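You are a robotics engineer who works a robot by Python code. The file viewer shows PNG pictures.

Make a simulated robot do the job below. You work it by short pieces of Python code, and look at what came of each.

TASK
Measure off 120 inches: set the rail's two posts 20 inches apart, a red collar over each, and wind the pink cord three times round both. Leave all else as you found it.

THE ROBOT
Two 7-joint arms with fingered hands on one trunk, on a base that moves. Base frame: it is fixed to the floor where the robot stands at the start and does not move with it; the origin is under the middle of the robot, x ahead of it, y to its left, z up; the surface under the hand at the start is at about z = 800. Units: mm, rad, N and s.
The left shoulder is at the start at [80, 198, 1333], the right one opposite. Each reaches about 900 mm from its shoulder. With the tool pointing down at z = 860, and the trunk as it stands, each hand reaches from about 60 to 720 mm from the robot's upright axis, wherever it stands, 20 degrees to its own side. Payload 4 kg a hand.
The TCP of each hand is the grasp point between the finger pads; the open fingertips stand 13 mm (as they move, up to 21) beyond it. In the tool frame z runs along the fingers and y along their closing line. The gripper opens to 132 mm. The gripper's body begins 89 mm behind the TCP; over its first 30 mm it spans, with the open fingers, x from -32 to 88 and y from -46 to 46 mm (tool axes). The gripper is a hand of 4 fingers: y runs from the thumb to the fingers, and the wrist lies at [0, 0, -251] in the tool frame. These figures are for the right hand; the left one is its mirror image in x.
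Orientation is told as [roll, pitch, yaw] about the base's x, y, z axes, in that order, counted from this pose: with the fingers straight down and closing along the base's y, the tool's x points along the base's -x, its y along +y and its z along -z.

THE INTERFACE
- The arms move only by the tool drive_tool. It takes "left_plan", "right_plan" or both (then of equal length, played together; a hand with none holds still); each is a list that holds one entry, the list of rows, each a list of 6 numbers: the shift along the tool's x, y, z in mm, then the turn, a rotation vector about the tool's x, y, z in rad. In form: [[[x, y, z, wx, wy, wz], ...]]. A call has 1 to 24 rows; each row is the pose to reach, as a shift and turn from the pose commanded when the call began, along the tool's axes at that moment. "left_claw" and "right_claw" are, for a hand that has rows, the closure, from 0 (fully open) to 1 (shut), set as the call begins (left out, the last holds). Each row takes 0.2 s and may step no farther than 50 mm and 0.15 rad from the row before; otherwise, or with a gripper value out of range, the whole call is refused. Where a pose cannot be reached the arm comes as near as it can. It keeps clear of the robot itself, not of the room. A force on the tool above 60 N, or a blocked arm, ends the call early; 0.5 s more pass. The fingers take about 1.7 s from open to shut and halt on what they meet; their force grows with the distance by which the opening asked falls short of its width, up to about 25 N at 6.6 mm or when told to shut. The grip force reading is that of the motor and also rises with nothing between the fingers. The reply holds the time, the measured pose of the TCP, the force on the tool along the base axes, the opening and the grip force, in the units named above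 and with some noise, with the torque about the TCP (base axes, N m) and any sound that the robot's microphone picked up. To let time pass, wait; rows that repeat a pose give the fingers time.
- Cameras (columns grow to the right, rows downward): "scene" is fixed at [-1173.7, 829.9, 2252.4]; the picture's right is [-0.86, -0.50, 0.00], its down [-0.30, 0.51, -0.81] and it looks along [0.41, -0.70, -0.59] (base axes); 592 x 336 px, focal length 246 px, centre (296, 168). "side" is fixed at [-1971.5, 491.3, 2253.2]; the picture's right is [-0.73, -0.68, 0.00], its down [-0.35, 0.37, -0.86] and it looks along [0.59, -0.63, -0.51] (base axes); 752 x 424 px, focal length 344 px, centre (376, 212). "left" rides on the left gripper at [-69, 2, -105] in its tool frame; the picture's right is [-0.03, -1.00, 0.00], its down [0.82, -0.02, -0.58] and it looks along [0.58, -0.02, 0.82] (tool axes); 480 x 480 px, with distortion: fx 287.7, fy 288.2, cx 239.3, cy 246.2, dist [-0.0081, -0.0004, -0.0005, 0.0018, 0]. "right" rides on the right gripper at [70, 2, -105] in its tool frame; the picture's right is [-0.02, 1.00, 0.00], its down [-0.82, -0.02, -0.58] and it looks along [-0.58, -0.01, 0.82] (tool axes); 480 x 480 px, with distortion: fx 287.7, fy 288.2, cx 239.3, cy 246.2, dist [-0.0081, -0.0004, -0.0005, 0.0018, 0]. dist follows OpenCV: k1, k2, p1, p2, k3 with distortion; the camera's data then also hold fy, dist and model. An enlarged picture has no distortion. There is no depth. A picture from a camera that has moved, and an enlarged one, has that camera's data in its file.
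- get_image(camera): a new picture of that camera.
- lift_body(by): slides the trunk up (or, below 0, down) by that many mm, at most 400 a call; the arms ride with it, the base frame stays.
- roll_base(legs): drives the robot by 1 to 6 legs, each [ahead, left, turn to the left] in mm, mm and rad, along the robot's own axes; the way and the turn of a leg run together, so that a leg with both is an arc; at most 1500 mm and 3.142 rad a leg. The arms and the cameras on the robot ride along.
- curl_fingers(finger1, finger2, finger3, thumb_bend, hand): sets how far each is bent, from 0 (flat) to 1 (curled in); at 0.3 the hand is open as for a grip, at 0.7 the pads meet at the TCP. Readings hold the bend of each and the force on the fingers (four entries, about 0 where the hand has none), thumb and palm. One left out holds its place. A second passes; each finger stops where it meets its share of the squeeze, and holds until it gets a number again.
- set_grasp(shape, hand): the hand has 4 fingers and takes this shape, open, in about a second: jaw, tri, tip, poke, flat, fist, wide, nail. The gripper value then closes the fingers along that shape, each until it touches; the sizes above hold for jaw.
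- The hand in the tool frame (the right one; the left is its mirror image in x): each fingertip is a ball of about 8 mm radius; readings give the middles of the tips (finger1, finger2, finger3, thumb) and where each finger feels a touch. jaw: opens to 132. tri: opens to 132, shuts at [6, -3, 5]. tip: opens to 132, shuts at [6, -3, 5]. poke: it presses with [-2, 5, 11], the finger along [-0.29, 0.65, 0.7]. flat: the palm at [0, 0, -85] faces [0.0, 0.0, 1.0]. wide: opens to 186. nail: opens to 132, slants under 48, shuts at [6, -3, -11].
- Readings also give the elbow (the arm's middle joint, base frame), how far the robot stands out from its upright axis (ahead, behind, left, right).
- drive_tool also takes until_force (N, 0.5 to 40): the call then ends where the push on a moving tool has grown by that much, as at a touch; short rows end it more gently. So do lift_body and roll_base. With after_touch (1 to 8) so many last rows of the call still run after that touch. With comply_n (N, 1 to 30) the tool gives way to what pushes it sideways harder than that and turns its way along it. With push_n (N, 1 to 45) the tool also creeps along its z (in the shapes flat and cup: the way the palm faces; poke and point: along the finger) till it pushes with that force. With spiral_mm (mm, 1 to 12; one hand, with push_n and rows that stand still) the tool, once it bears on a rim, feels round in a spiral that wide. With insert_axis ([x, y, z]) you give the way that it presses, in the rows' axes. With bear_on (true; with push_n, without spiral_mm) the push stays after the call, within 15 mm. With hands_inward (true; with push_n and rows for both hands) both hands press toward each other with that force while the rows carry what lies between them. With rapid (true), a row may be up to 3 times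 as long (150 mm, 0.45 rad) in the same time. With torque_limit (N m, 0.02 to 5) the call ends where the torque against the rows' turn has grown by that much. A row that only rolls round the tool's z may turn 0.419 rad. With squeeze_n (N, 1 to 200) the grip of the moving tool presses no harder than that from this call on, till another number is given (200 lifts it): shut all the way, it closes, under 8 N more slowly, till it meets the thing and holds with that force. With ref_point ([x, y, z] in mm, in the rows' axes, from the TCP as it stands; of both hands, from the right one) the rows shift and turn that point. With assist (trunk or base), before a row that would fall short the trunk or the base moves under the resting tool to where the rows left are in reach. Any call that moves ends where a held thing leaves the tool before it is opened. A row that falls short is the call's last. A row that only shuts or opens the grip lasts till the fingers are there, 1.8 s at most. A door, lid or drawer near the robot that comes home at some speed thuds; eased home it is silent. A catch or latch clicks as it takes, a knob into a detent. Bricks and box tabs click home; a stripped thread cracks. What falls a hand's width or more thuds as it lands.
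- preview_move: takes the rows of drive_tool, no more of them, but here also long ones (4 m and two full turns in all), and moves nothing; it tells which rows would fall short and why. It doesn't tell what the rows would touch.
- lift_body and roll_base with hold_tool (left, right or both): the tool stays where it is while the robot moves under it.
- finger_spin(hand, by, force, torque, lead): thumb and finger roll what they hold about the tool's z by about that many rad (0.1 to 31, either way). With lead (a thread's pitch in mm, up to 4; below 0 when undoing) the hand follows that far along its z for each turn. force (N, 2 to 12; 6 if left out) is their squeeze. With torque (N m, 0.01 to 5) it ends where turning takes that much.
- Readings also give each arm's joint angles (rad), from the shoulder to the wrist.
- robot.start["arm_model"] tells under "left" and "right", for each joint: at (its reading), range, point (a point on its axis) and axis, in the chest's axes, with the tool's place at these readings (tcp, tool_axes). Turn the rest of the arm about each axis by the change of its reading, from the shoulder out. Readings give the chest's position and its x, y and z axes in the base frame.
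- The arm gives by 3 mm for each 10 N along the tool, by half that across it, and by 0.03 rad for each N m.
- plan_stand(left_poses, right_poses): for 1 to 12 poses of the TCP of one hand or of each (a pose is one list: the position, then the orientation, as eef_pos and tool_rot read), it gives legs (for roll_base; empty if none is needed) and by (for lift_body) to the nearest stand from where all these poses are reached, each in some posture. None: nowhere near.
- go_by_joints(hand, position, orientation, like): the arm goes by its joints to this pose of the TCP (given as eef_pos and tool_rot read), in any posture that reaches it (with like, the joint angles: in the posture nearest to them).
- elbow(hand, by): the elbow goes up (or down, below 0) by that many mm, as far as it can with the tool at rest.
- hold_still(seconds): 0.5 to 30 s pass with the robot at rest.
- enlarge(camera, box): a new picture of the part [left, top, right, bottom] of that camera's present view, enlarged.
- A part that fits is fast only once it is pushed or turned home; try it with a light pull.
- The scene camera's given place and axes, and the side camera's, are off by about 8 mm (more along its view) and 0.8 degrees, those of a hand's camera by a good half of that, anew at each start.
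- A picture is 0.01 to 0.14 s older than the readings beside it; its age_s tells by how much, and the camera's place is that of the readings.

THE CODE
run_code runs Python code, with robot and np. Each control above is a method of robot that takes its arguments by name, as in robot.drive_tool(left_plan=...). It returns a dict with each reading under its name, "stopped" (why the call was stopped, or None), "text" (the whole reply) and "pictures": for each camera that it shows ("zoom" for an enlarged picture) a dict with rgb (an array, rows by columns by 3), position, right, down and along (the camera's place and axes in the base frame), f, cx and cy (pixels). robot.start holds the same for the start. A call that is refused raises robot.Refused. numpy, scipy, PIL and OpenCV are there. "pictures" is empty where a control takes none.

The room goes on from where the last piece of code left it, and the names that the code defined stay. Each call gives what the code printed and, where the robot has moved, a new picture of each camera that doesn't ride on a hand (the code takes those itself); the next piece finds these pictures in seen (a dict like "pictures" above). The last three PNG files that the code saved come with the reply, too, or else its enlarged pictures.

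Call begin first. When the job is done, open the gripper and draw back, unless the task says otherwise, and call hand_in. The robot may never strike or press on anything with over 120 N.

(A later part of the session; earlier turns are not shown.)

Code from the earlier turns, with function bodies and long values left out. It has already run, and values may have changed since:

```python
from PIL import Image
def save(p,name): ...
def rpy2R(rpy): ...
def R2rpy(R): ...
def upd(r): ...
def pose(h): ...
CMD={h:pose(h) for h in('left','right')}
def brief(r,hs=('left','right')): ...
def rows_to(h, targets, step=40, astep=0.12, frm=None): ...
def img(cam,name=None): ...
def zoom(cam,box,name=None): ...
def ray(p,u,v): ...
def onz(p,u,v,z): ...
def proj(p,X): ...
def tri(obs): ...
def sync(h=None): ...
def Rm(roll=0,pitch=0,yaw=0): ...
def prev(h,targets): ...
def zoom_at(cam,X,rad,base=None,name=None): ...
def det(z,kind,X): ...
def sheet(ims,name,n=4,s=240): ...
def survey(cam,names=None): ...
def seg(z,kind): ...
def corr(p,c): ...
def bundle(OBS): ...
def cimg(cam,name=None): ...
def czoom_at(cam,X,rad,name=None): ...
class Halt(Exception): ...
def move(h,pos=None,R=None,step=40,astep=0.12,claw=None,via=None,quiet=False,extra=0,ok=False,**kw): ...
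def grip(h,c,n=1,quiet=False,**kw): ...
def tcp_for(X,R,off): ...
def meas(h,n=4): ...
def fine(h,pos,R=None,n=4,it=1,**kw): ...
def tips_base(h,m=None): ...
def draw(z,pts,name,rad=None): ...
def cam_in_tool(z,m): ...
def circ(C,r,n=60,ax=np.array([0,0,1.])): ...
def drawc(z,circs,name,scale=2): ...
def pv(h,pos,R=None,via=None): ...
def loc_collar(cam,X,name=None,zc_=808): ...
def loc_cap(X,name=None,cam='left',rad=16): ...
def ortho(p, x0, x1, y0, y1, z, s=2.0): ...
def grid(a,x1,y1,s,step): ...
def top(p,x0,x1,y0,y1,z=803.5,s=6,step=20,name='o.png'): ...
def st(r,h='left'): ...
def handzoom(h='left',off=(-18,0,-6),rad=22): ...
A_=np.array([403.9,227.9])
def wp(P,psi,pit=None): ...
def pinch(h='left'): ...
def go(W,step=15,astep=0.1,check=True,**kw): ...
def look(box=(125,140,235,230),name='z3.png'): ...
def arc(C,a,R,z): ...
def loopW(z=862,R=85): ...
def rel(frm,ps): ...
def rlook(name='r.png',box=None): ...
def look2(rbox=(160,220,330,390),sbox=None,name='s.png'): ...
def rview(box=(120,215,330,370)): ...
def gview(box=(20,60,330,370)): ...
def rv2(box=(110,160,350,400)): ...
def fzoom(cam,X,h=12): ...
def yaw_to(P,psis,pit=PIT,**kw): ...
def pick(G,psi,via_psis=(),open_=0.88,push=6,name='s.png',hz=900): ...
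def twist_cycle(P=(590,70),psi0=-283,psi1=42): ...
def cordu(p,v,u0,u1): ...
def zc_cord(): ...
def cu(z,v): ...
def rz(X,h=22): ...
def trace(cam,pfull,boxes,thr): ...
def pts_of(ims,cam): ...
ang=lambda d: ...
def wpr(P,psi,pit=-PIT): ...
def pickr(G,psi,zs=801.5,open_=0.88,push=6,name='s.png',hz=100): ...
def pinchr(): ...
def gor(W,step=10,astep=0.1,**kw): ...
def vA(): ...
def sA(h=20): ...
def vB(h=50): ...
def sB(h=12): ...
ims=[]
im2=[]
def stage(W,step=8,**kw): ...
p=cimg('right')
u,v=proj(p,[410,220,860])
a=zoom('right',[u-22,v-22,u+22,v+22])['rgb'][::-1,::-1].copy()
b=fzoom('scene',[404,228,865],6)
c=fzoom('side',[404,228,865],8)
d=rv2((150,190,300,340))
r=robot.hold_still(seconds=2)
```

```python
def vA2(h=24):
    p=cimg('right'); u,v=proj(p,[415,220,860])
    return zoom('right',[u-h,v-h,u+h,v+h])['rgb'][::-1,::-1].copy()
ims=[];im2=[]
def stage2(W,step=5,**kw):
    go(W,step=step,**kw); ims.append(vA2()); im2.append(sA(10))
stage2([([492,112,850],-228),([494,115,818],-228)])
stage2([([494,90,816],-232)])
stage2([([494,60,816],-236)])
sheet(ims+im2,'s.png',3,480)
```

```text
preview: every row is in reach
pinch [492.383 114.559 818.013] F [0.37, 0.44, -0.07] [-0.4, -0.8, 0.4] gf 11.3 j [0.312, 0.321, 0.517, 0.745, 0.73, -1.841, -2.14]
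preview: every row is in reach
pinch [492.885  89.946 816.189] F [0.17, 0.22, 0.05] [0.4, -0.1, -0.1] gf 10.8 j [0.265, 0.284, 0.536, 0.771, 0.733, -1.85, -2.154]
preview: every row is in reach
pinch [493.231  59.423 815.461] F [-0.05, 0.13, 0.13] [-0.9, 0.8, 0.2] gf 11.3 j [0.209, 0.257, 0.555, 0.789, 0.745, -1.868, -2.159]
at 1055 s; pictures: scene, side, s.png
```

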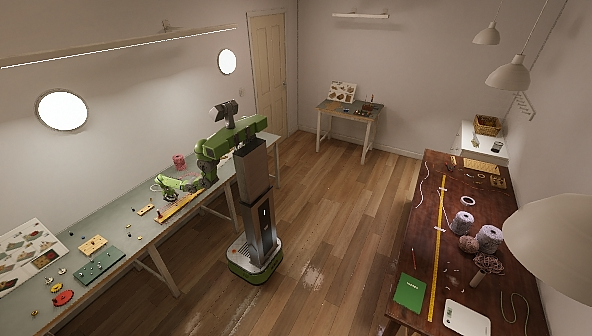

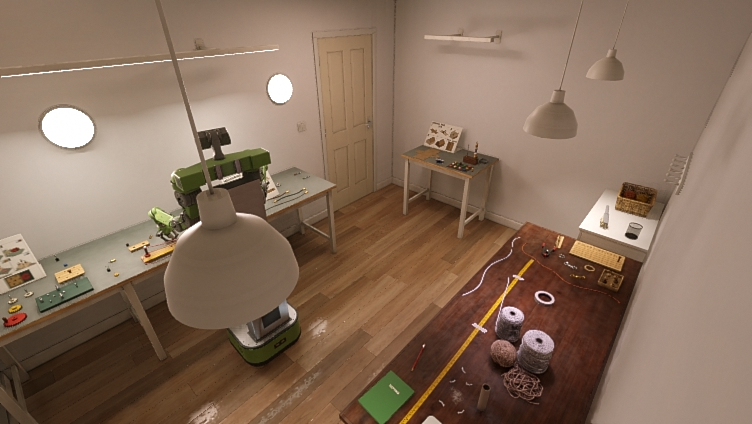

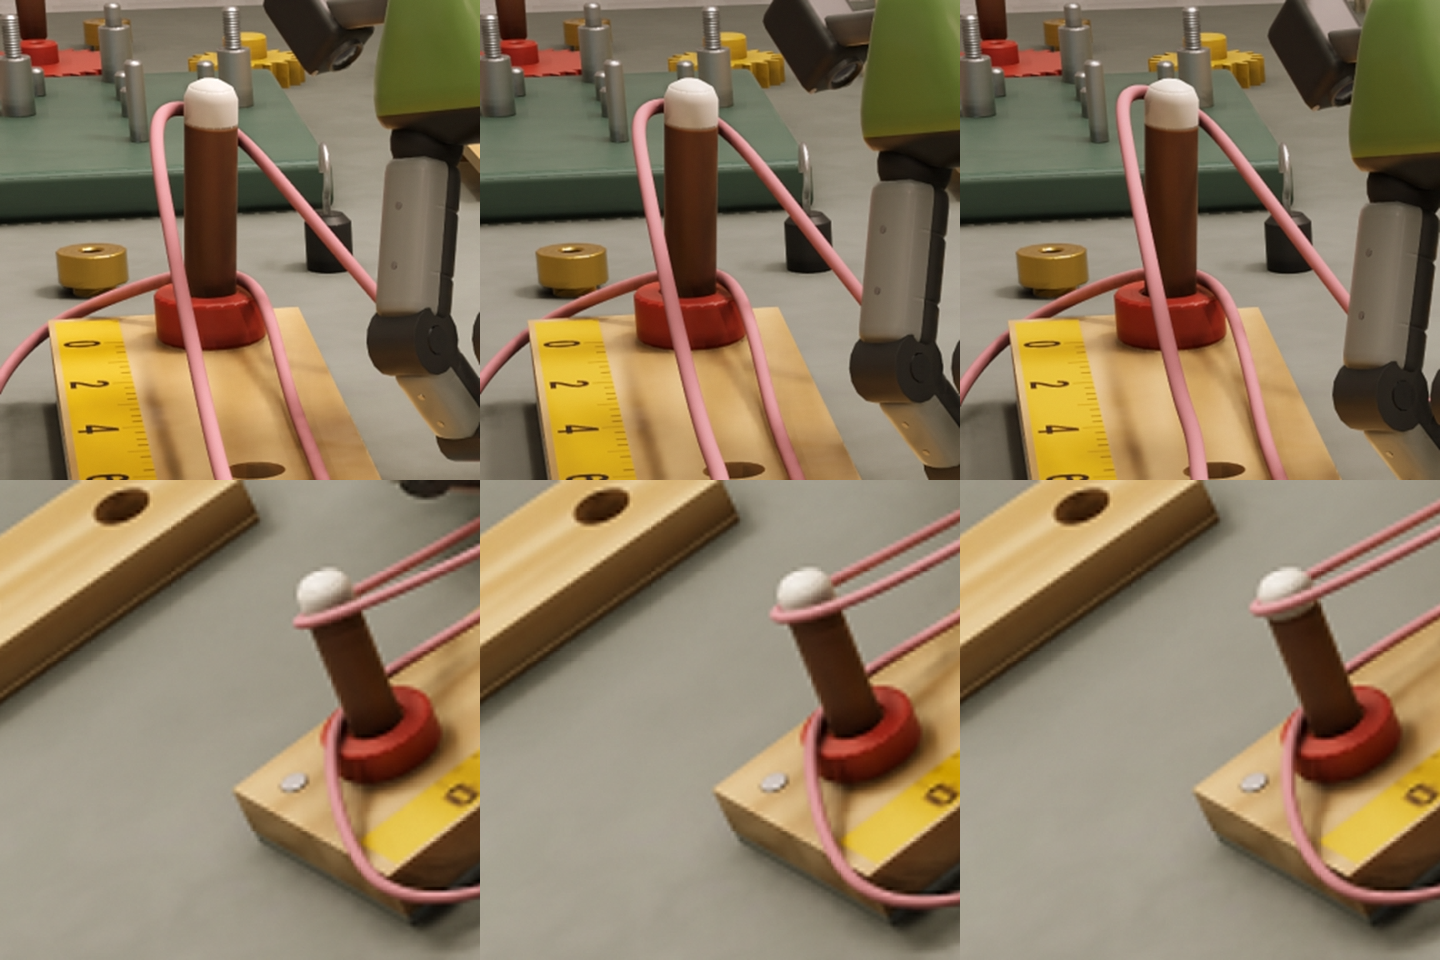

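```python
ims=[];im2=[]
stage2([([490,75,818],-234)],step=3)
stage2([([486,100,825],-230)],step=4)
stage2([([486,125,840],-225)],step=4)
sheet(ims+im2,'s.png',3,480)
```

```text
preview: every row is in reach
pinch [490.919  74.832 818.591] F [-0.4, 0.88, 0.02] [-0.8, -0.4, -0.7] gf 11.1 j [0.239, 0.244, 0.567, 0.799, 0.744, -1.874, -2.152]
preview: every row is in reach
pinch [485.629  99.256 826.126] F [-0.24, 0.19, -0.22] [-0.2, -0.4, 0.2] gf 11.2 j [0.29, 0.244, 0.585, 0.794, 0.759, -1.895, -2.121]
preview: every row is in reach
pinch [486.115 123.879 840.924] F [-0.07, 0.26, -0.07] [-0.5, 0.4, 0.9] gf 11.1 j [0.335, 0.257, 0.613, 0.784, 0.768, -1.923, -2.058]
at 1061 s; pictures: scene, side, s.png
```

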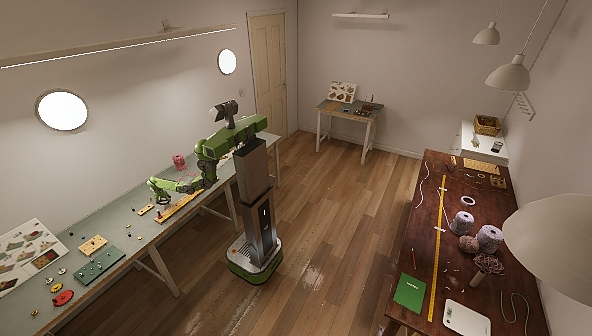

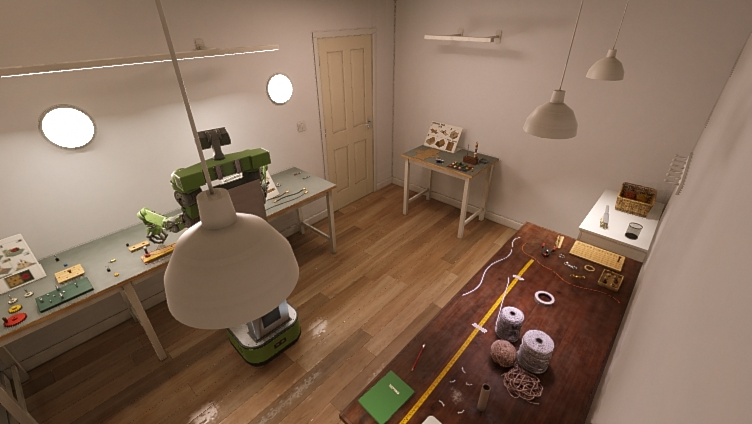

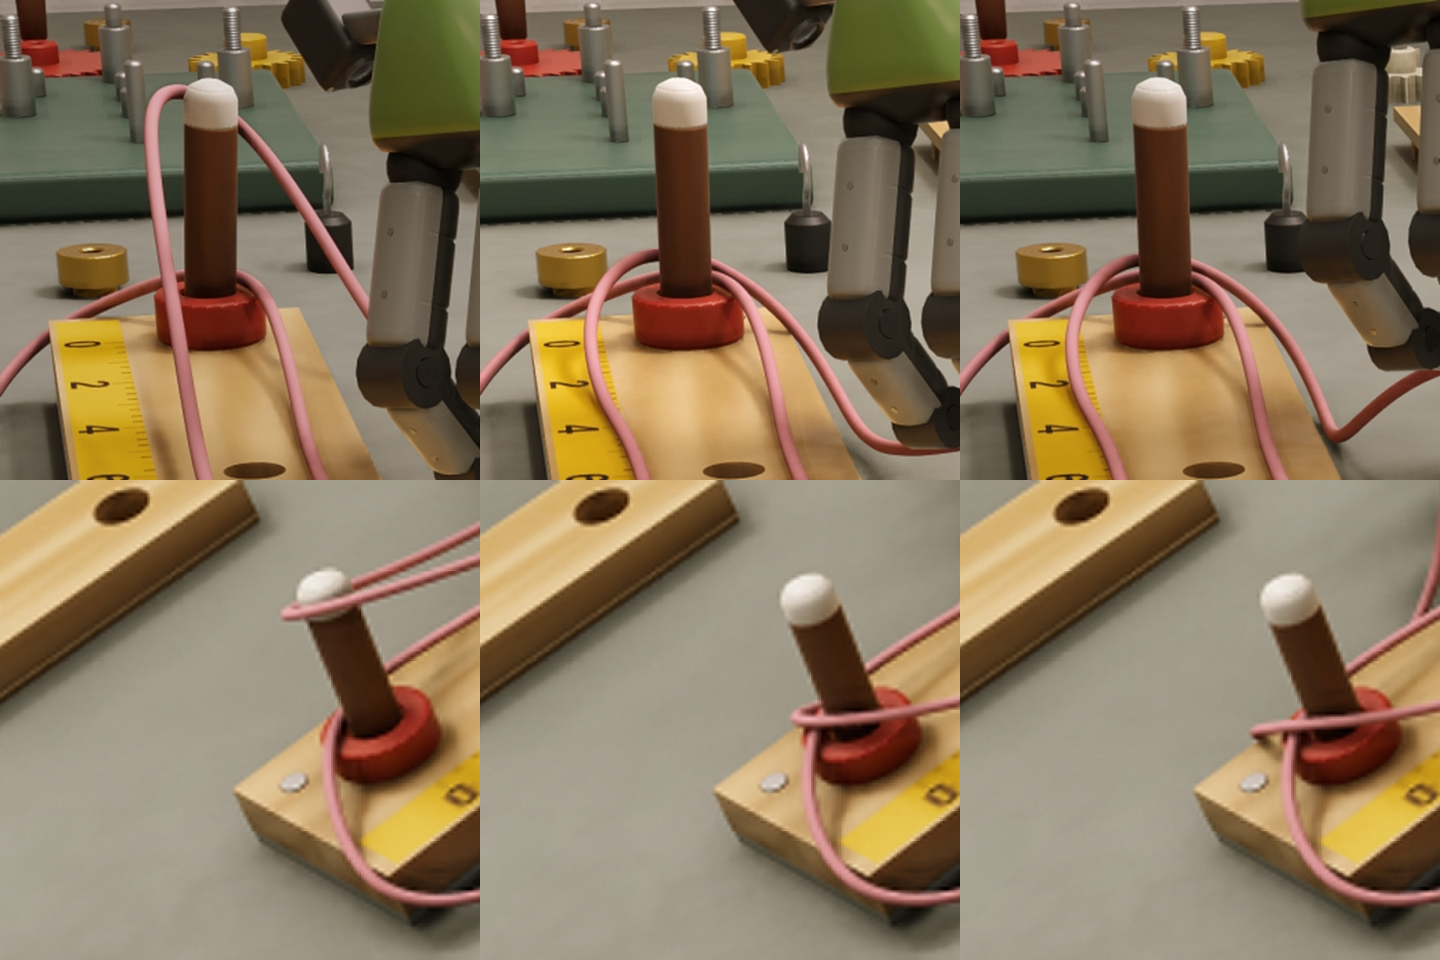

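```python
ims=[];im2=[]
def vBz(): return rv2((150,190,300,340))
def stage3(W,step=6,**kw):
    go(W,step=step,**kw); ims.append(vA2()); im2.append(vBz())
stage3([([480,95,872],-235),([475,50,880],-245)])
stage3([([472,10,884],-250)])
stage3([([470,-30,886],-254)])
sheet(ims+im2,'s.png',3,480)
```

```text
preview: every row is in reach
pinch [475.465  49.227 879.967] F [0.71, -0.01, -0.27] [-0.9, -0.2, 0.3] gf 11.2 j [0.199, 0.108, 0.792, 0.881, 0.911, -2.161, -2.121]
preview: every row is in reach
pinch [472.105  11.289 884.472] F [-0.12, 0.11, -0.14] [0.5, -0.2, 0.0] gf 11.9 j [0.12, 0.07, 0.826, 0.901, 0.929, -2.187, -2.11]
preview: every row is in reach
pinch [470.202 -30.434 886.402] F [-0.12, 0.14, 0.01] [-0.2, 0.9, 0.2] gf 11.1 j [0.035, 0.045, 0.848, 0.911, 0.934, -2.199, -2.086]
at 1069 s; pictures: scene, side, s.png
```

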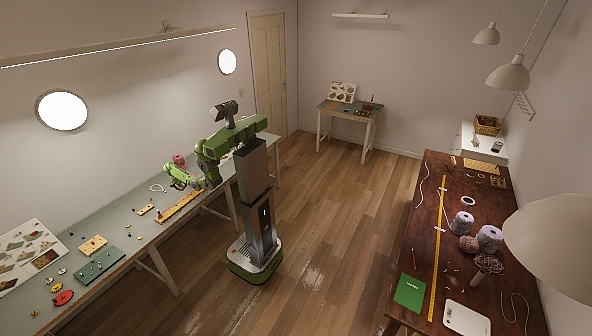

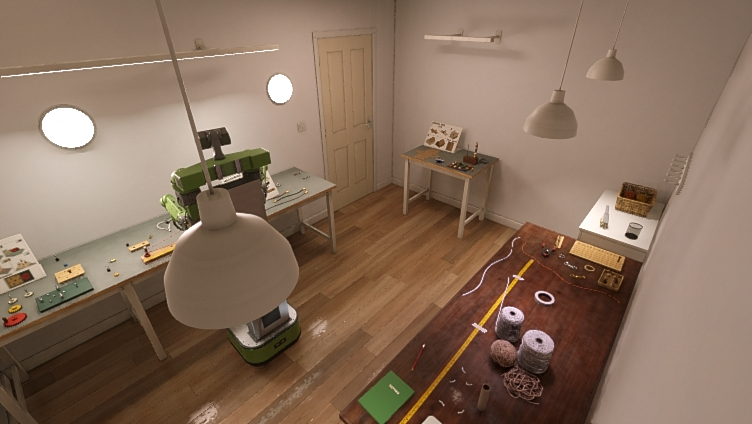

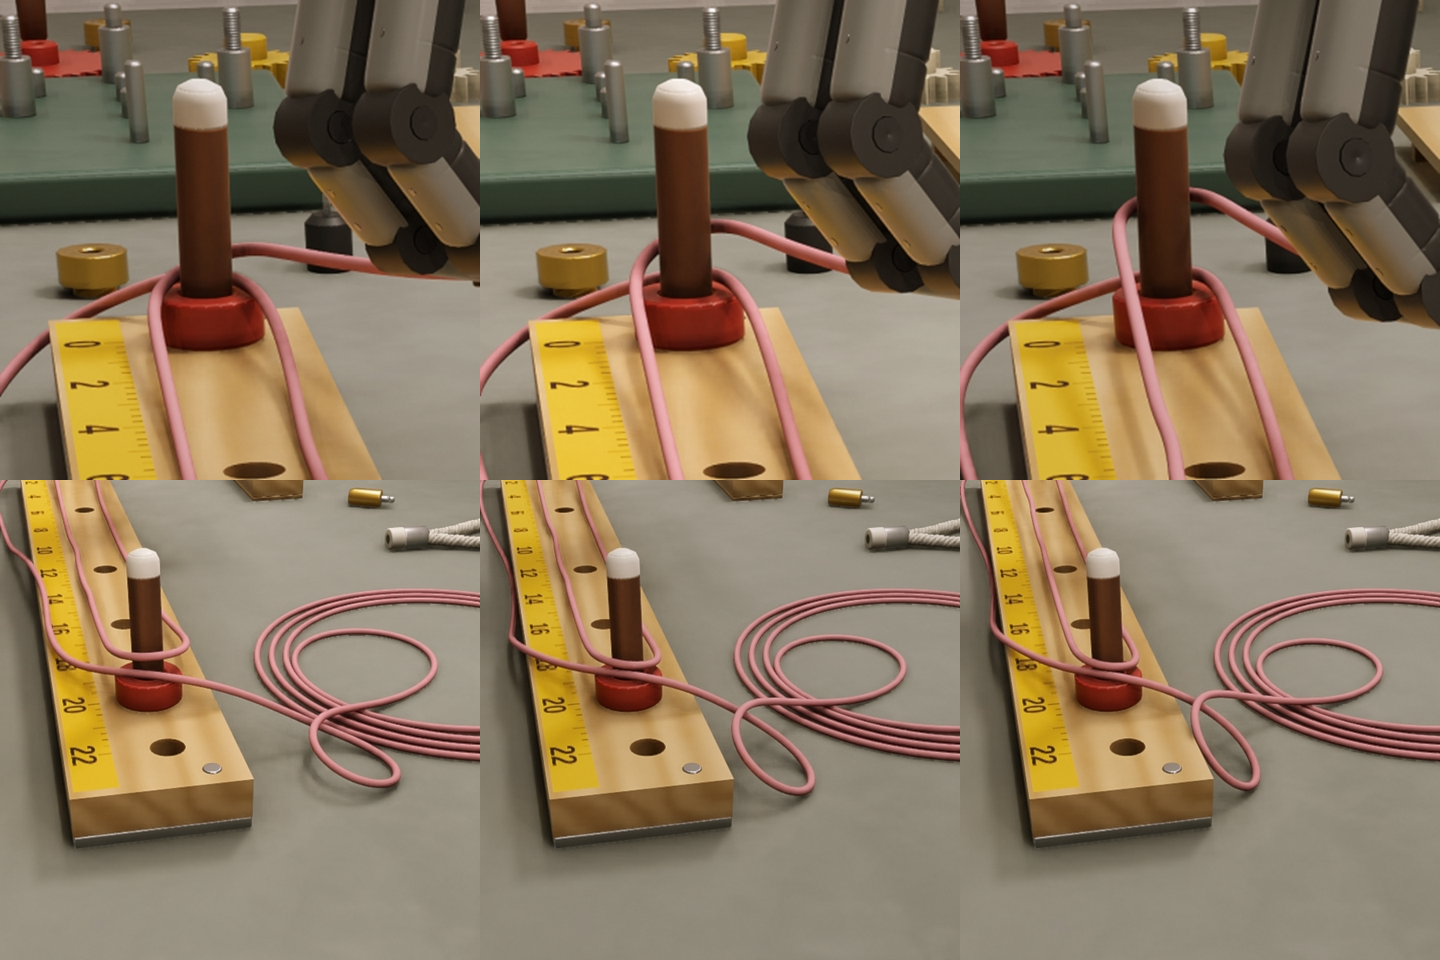

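```python
ims=[];im2=[]
stage3([([470,10,860],-254)],step=5)
stage3([([472,-70,858],-258)])
stage3([([474,-110,858],-260)])
sheet(ims+im2,'s.png',3,480)
```

```text
preview: every row is in reach
pinch [470.102  10.668 860.783] F [-0.09, 0.39, -0.11] [-0.3, -1.1, -1.3] gf 11.8 j [0.122, 0.084, 0.761, 0.897, 0.892, -2.124, -2.225]
preview: every row is in reach
pinch [472.134 -70.931 858.388] F [-0.38, -0.25, 0.41] [0.0, 0.7, -0.2] gf 11.4 j [-0.047, 0.084, 0.764, 0.887, 0.871, -2.089, -2.149]
preview: every row is in reach
pinch [ 474.084 -110.486  857.894] F [0.11, 0.33, 0.21] [-0.5, 0.2, 0.6] gf 11.6 j [-0.133, 0.122, 0.745, 0.871, 0.862, -2.086, -2.101]
at 1078 s; pictures: scene, side, s.png
```

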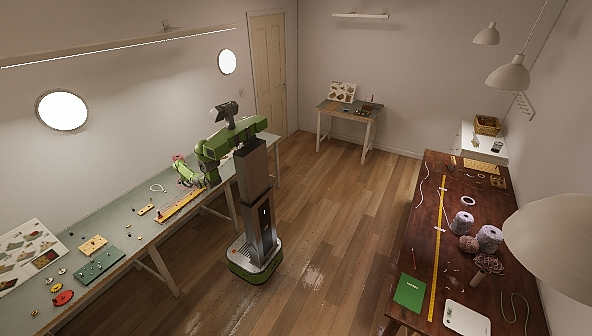

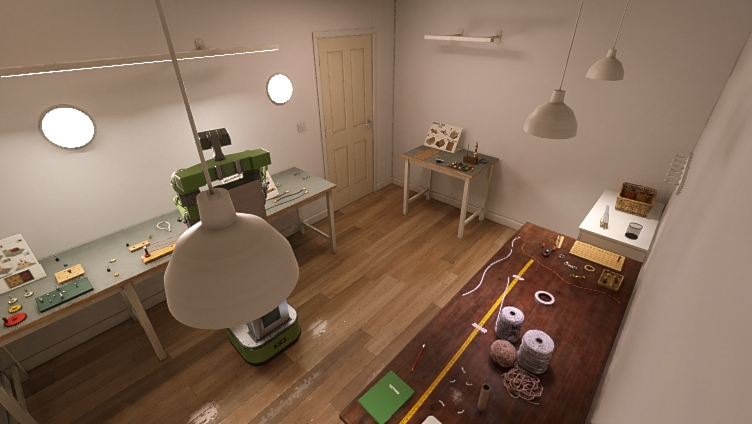

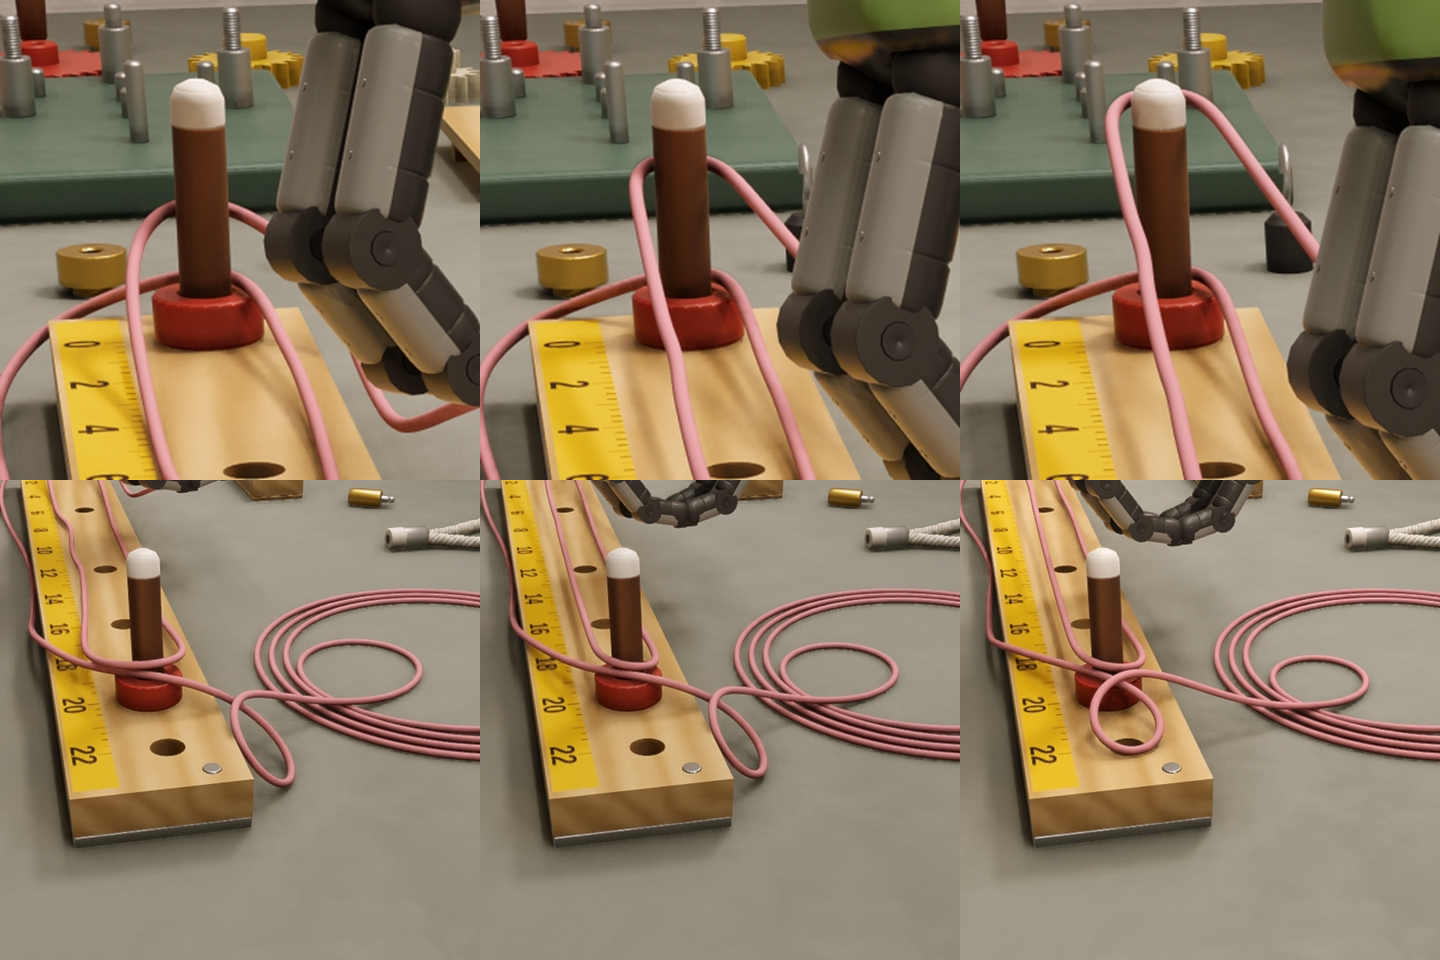

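```python
ims=[];im2=[]
stage3([([470,-80,845],-260)],step=4)
stage3([([470,-45,840],-260)],step=5)
stage3([([470,-10,840],-260)],step=5)
sheet(ims+im2,'s.png',3,480)
```

```text
preview: every row is in reach
pinch [470.173 -82.085 844.779] F [0.08, 0.04, 0.28] [-0.5, -0.3, 0.5] gf 10.6 j [-0.07, 0.098, 0.73, 0.89, 0.853, -2.066, -2.176]
preview: every row is in reach
pinch [469.565 -46.785 840.276] F [0.13, -0.32, -0.06] [-0.8, 0.8, -0.8] gf 11.3 j [0.005, 0.096, 0.717, 0.894, 0.859, -2.07, -2.25]
preview: every row is in reach
pinch [470.483  -9.784 840.676] F [0.15, -0.13, 0.49] [0.0, 0.0, 0.2] gf 11.7 j [0.08, 0.103, 0.712, 0.89, 0.869, -2.086, -2.316]
at 1085 s; pictures: scene, side, s.png
```

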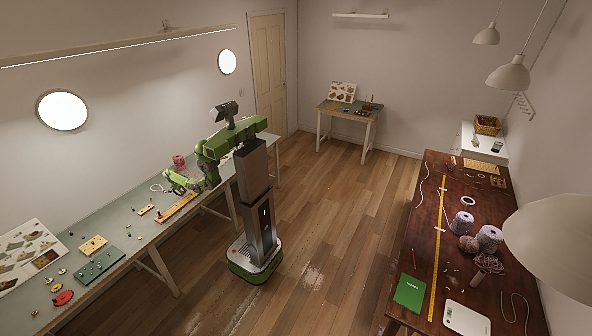

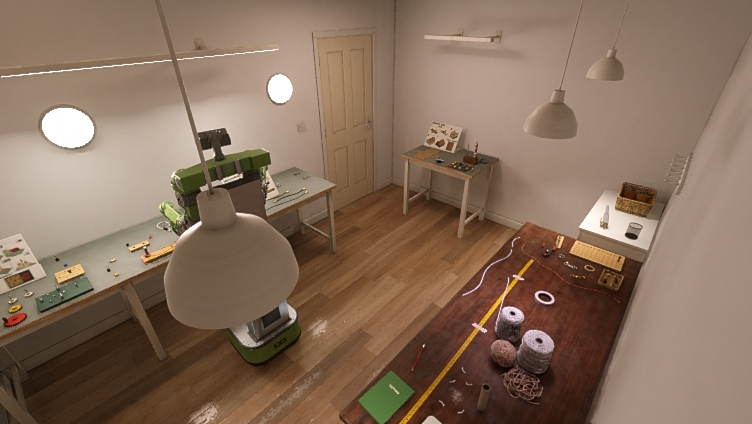

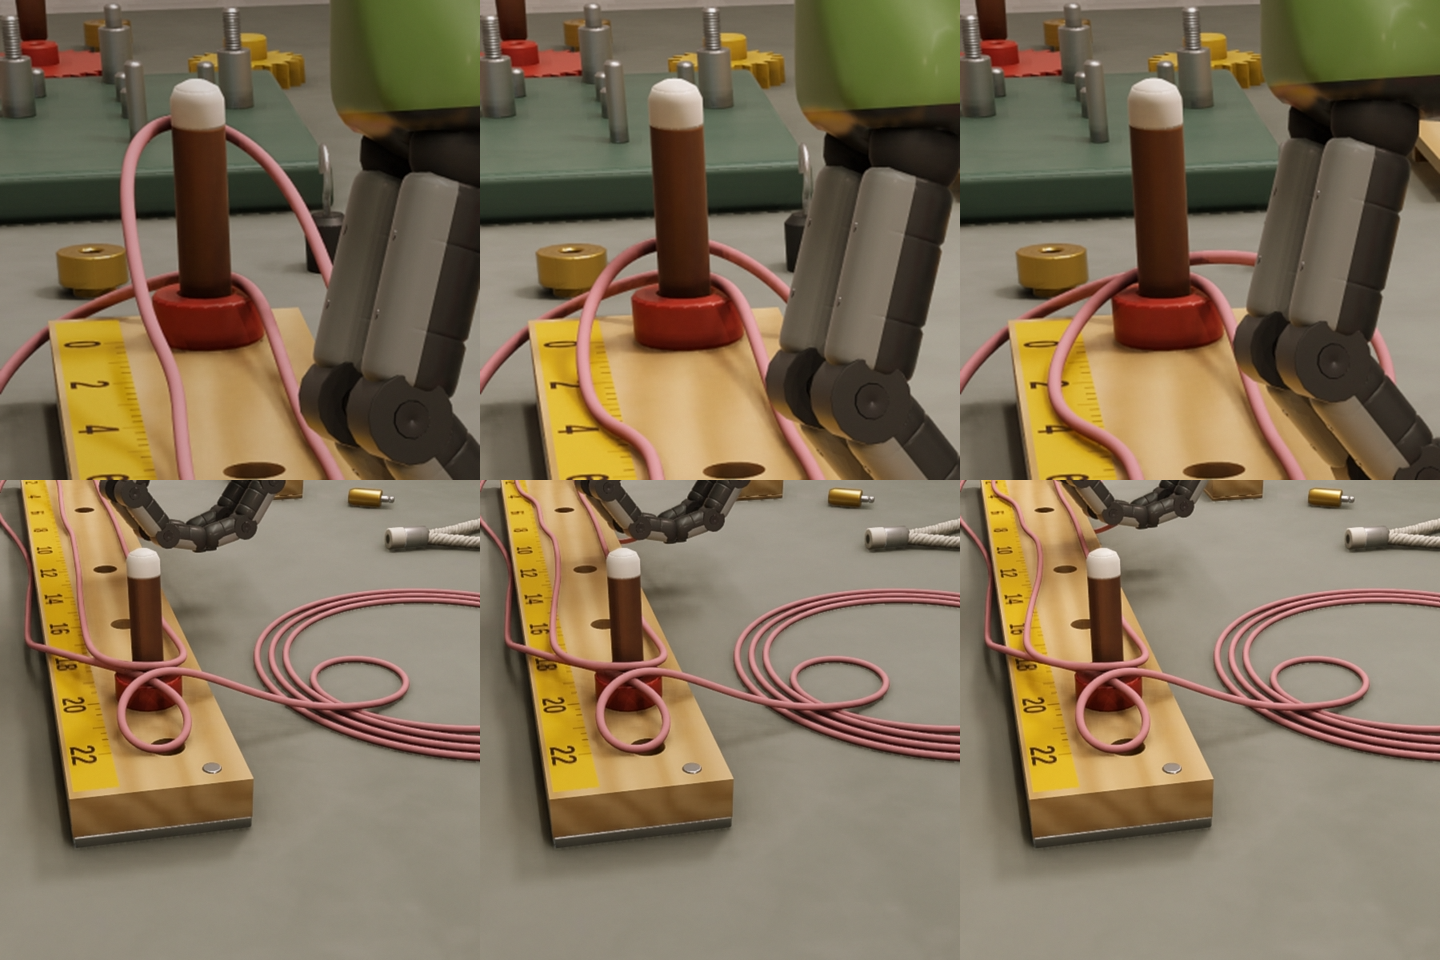

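```python
go([([498,-45,835],-255),([502,-58,818],-254)],step=6)
go([([502,-58,807],-254)],step=3,check=False,until_force=2.5,ok=True)
grip('left',0.88,n=4,quiet=True)
move('left',CMD['left'][0]+[0,0,25],step=6,quiet=True)
move('left',CMD['left'][0]+[0,0,70],step=20,claw=0.3,quiet=True)
Rv=Rm(0,-0.3,np.radians(-180))
assert pv('left',[470,40,985],Rm(0,-0.35,np.radians(-200)))
move('left',[470,40,985],Rm(0,-0.35,np.radians(-200)),extra=2,quiet=True)
zk=czoom_at('left',[480,-20,803],120)
top(zk,380,600,-160,120,s=3.5)
Image.fromarray(rv2((130,170,330,370))).resize((700,700)).save('t.png')
```

```text
preview: every row is in reach
pinch [502.416 -58.332 817.804] F [0.25, -0.55, -0.36] [-0.6, -0.2, 0.7] gf 11.0 j [-0.024, 0.265, 0.574, 0.766, 0.757, -1.89, -2.229]
pinch [502.115 -57.728 807.167] F [0.03, 0.35, 0.06] [-0.6, 0.0, 0.0] gf 11.4 j [-0.023, 0.279, 0.543, 0.756, 0.738, -1.852, -2.253]
preview: every row is in reach
at 1096 s; pictures: scene, side, o.png, t.png
```

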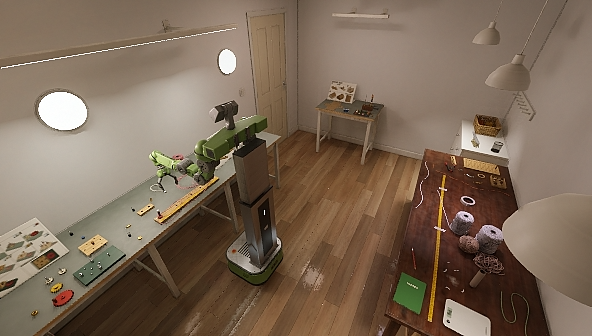

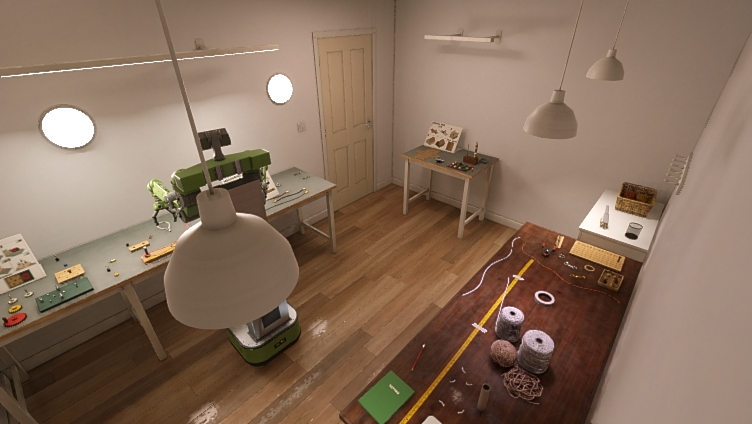

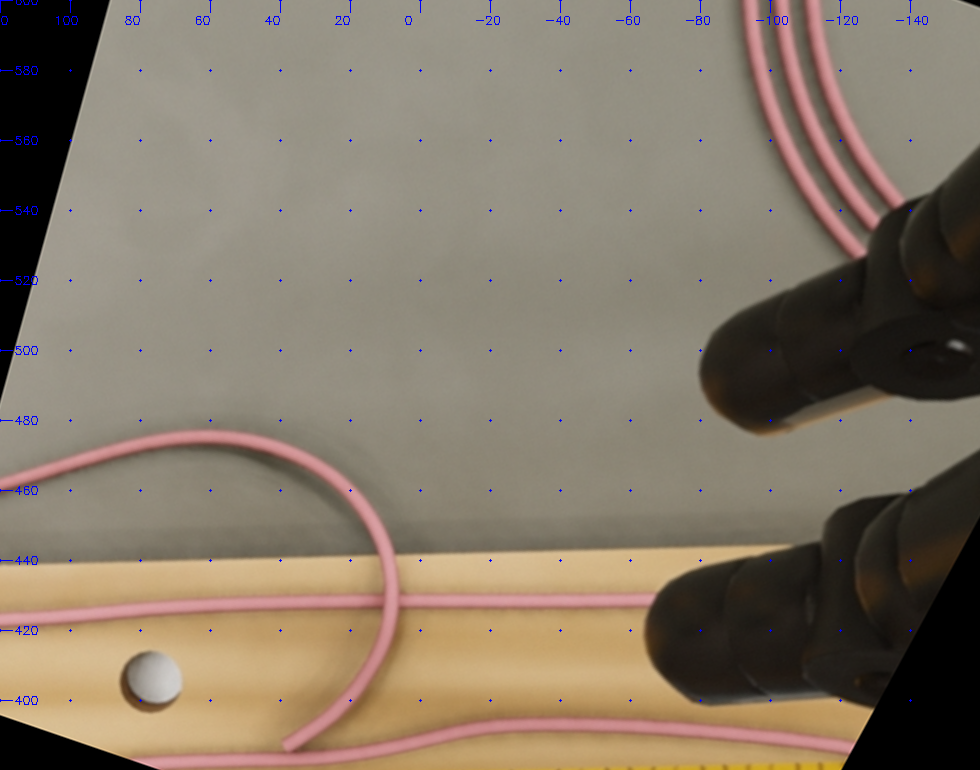

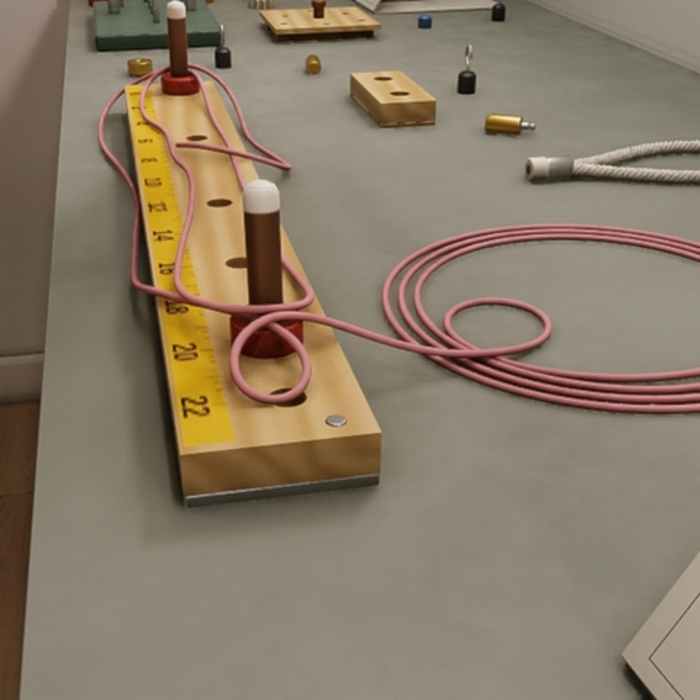

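```python
Ra=Rm(0,-0.35,np.radians(-180)); Rb=Rm(0,-0.35,np.radians(-90))
assert pv('left',[440,15,930],Ra)
move('left',[440,15,930],Ra,extra=2,quiet=True)
za=czoom_at('left',[412,20,835],50,'a.png')
assert pv('left',[412,40,930],Rb)
move('left',[412,40,930],Rb,extra=2,quiet=True)
zb=czoom_at('left',[412,20,835],50,'b.png')
A1=top(za,370,470,-20,80,z=830,s=6,step=10,name='a.png'); A2=top(zb,370,470,-20,80,z=830,s=6,step=10,name='b.png')
Image.fromarray(np.hstack([A1,A2])).save('o.png'); print(za['position'],zb['position'])
import os; os.remove('a.png'); os.remove('b.png')
```

```text
preview: every row is in reach
preview: every row is in reach
[ 411.243   12.864 1049.852] [ 411.341   11.053 1051.357]
at 1100 s; pictures: scene, side, o.png
```

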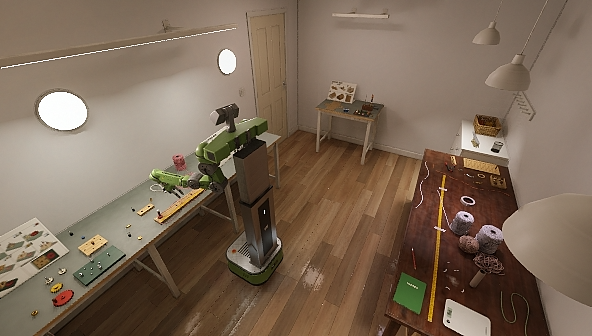

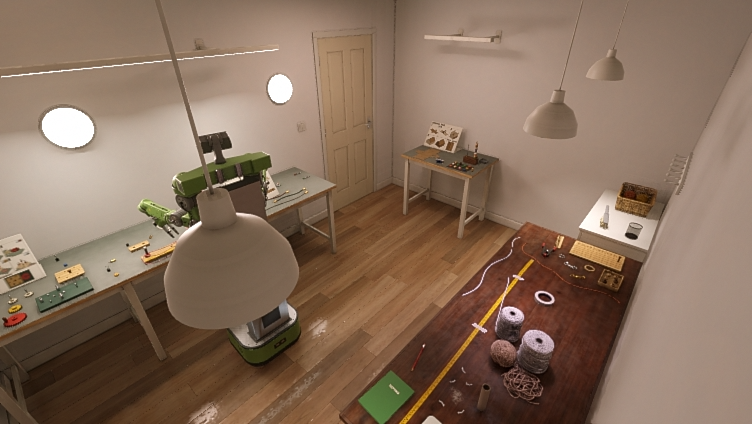

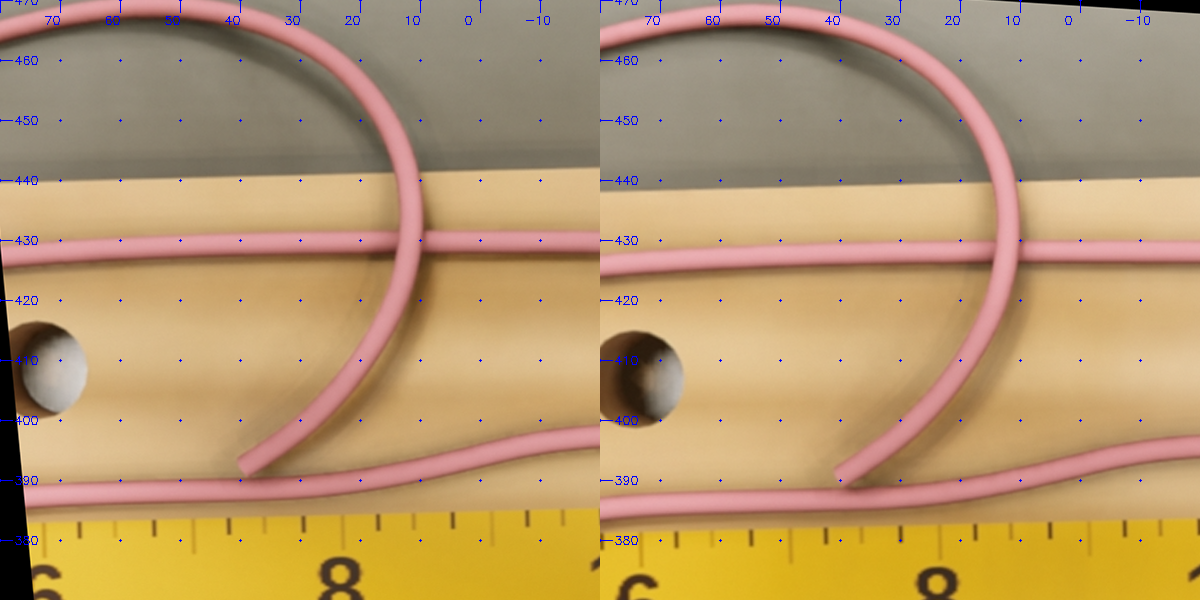

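```python
Rc_=Rm(0,0.1,np.radians(-90))
assert pv('left',[412,-30,885],Rc_)
move('left',[412,-30,885],Rc_,extra=2,quiet=True)
zc=czoom_at('left',[412,20,835],50)
A3=top(zc,370,470,-20,80,z=830,s=6,step=10)
Image.fromarray(np.hstack([A2,A3])).save('o.png'); print(zc['position'])
```

```text
preview: every row is in reach
[ 412.638 -106.832  981.512]
at 1102 s; pictures: scene, side, o.png
```

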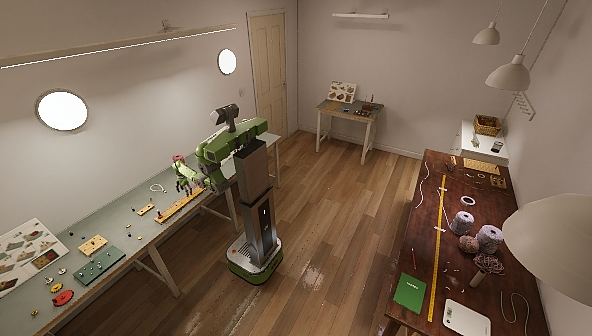

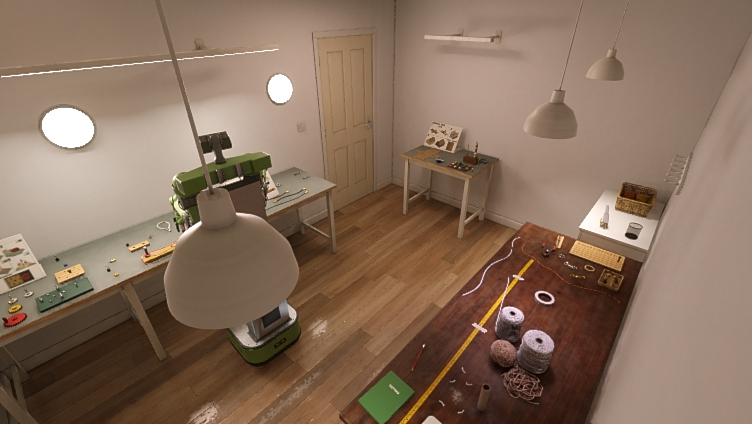

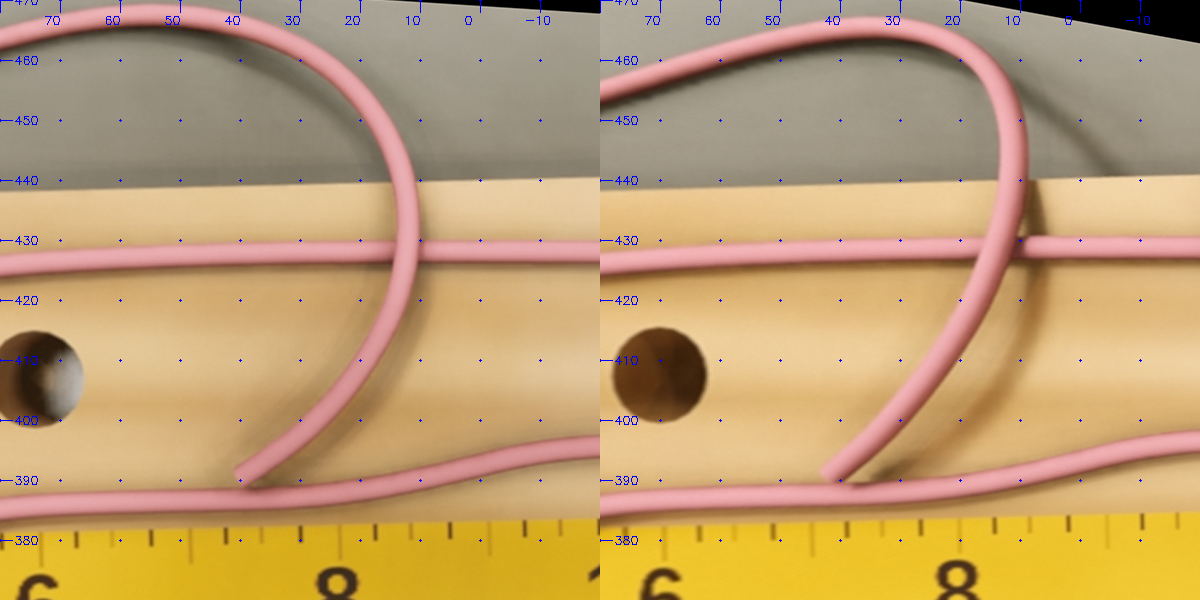

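```python
move('left',[404,120,960],Rm(0,0.0,np.radians(-90)),quiet=True)
r=upd(robot.roll_base(legs=[[0,110,0]],hold_tool='both')); sync(); print(r['stopped'],r['robot x, y, heading'],r['chest position'])
move('left',[404,200,960],Rm(0,-0.2,np.radians(-90)),extra=2,quiet=True)
zc=czoom_at('left',[404,215,835],95)
top(zc,330,490,110,300,z=835,s=5,step=10)
Image.fromarray(vA2(30)).save('t.png')
```

```text
None [-85.9, -112.0, -0.002] [-84.1, -114.6, 1318.6]
at 1109 s; pictures: scene, side, o.png, t.png
```

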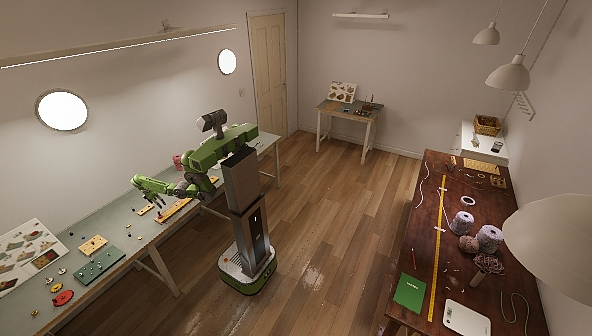

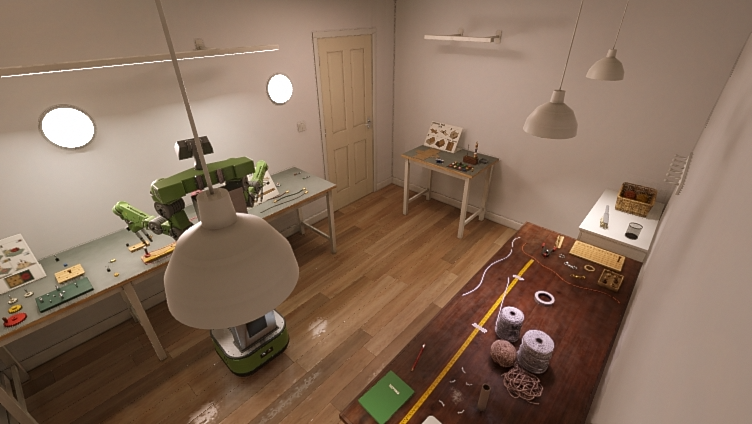

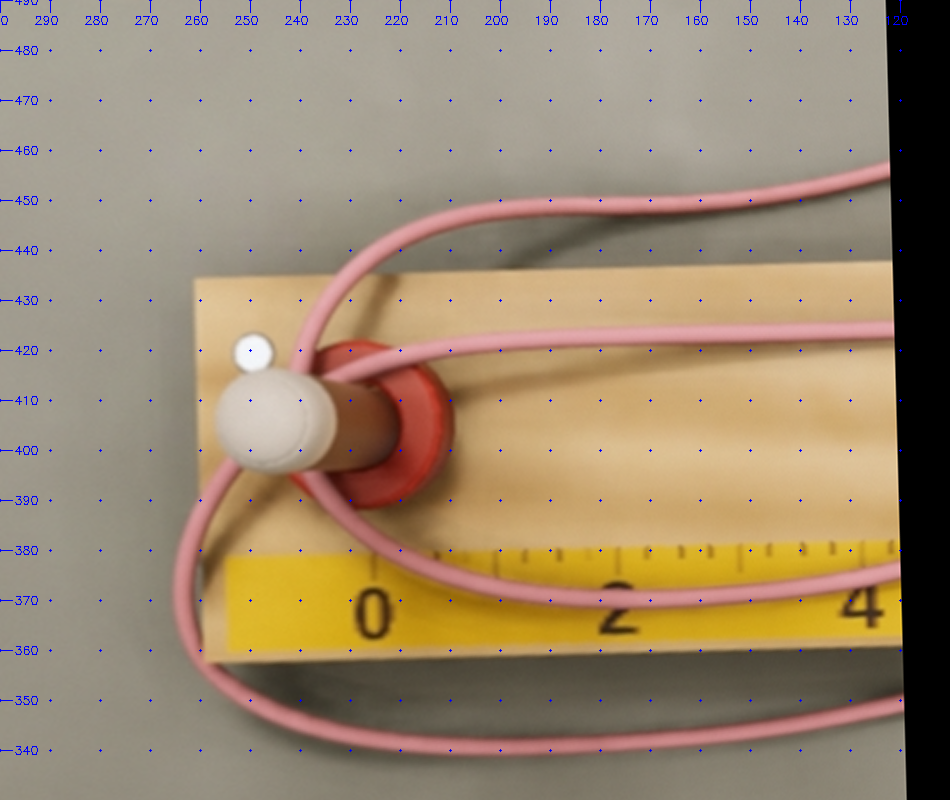

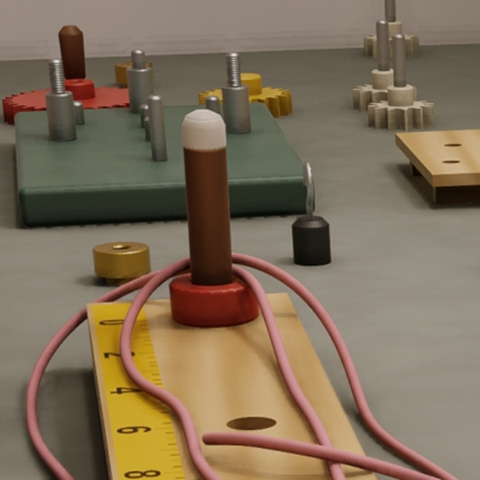

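```python
RG=Rm(0,0.2,np.radians(-90)); PG=np.array([404,187.,853])
move('left',PG+[0,-6,70],RG,claw=1.0,quiet=True,extra=6,squeeze_n=8)
r=move('left',PG+[0,-6,0],RG,step=8,until_force=3)
r=move('left',PG,RG,step=3,until_force=3)
a=zoom('left',(140,150,340,350))['rgb']; b=vA2(30)
T0=wpr([408,20,930],-32,-0.25)
via=[(np.array([400,-350,985.]),Rm(0,-0.3,np.radians(45))),(np.array([410,-150,975.]),Rm(0,-0.25,np.radians(0)))]
assert pv('right',*wpr([408,20,836],-32,-0.25),via=via+[T0])
move('right',*T0,via=via,claw=0.88,quiet=True)
move('right',*wpr([408,20,856],-32,-0.25),step=12,quiet=True,extra=2)
c=rv2((150,100,330,280))
sheet([a,b,c],'s.png',3,500)
zr=czoom_at('right',[408,20,835],40); top(zr,375,445,-15,55,z=835,s=8,step=10)
```

```text
t 1114.1 stopped None
  left pos [402.7, 180.8, 851.7] rot [0.002, 0.199, -1.564] F [0.2, -0.7, 0.2] T [0.02, -0.02, -0.01] w 0.0 gf 8.3
t 1114.9 stopped None
  left pos [403.2, 188.6, 852.6] rot [0.001, 0.194, -1.567] F [0.7, -0.5, 0.5] T [-0.02, 0.02, -0.01] w 0.0 gf 8.0
preview: every row is in reach
at 1122 s; pictures: scene, side, s.png, o.png
```

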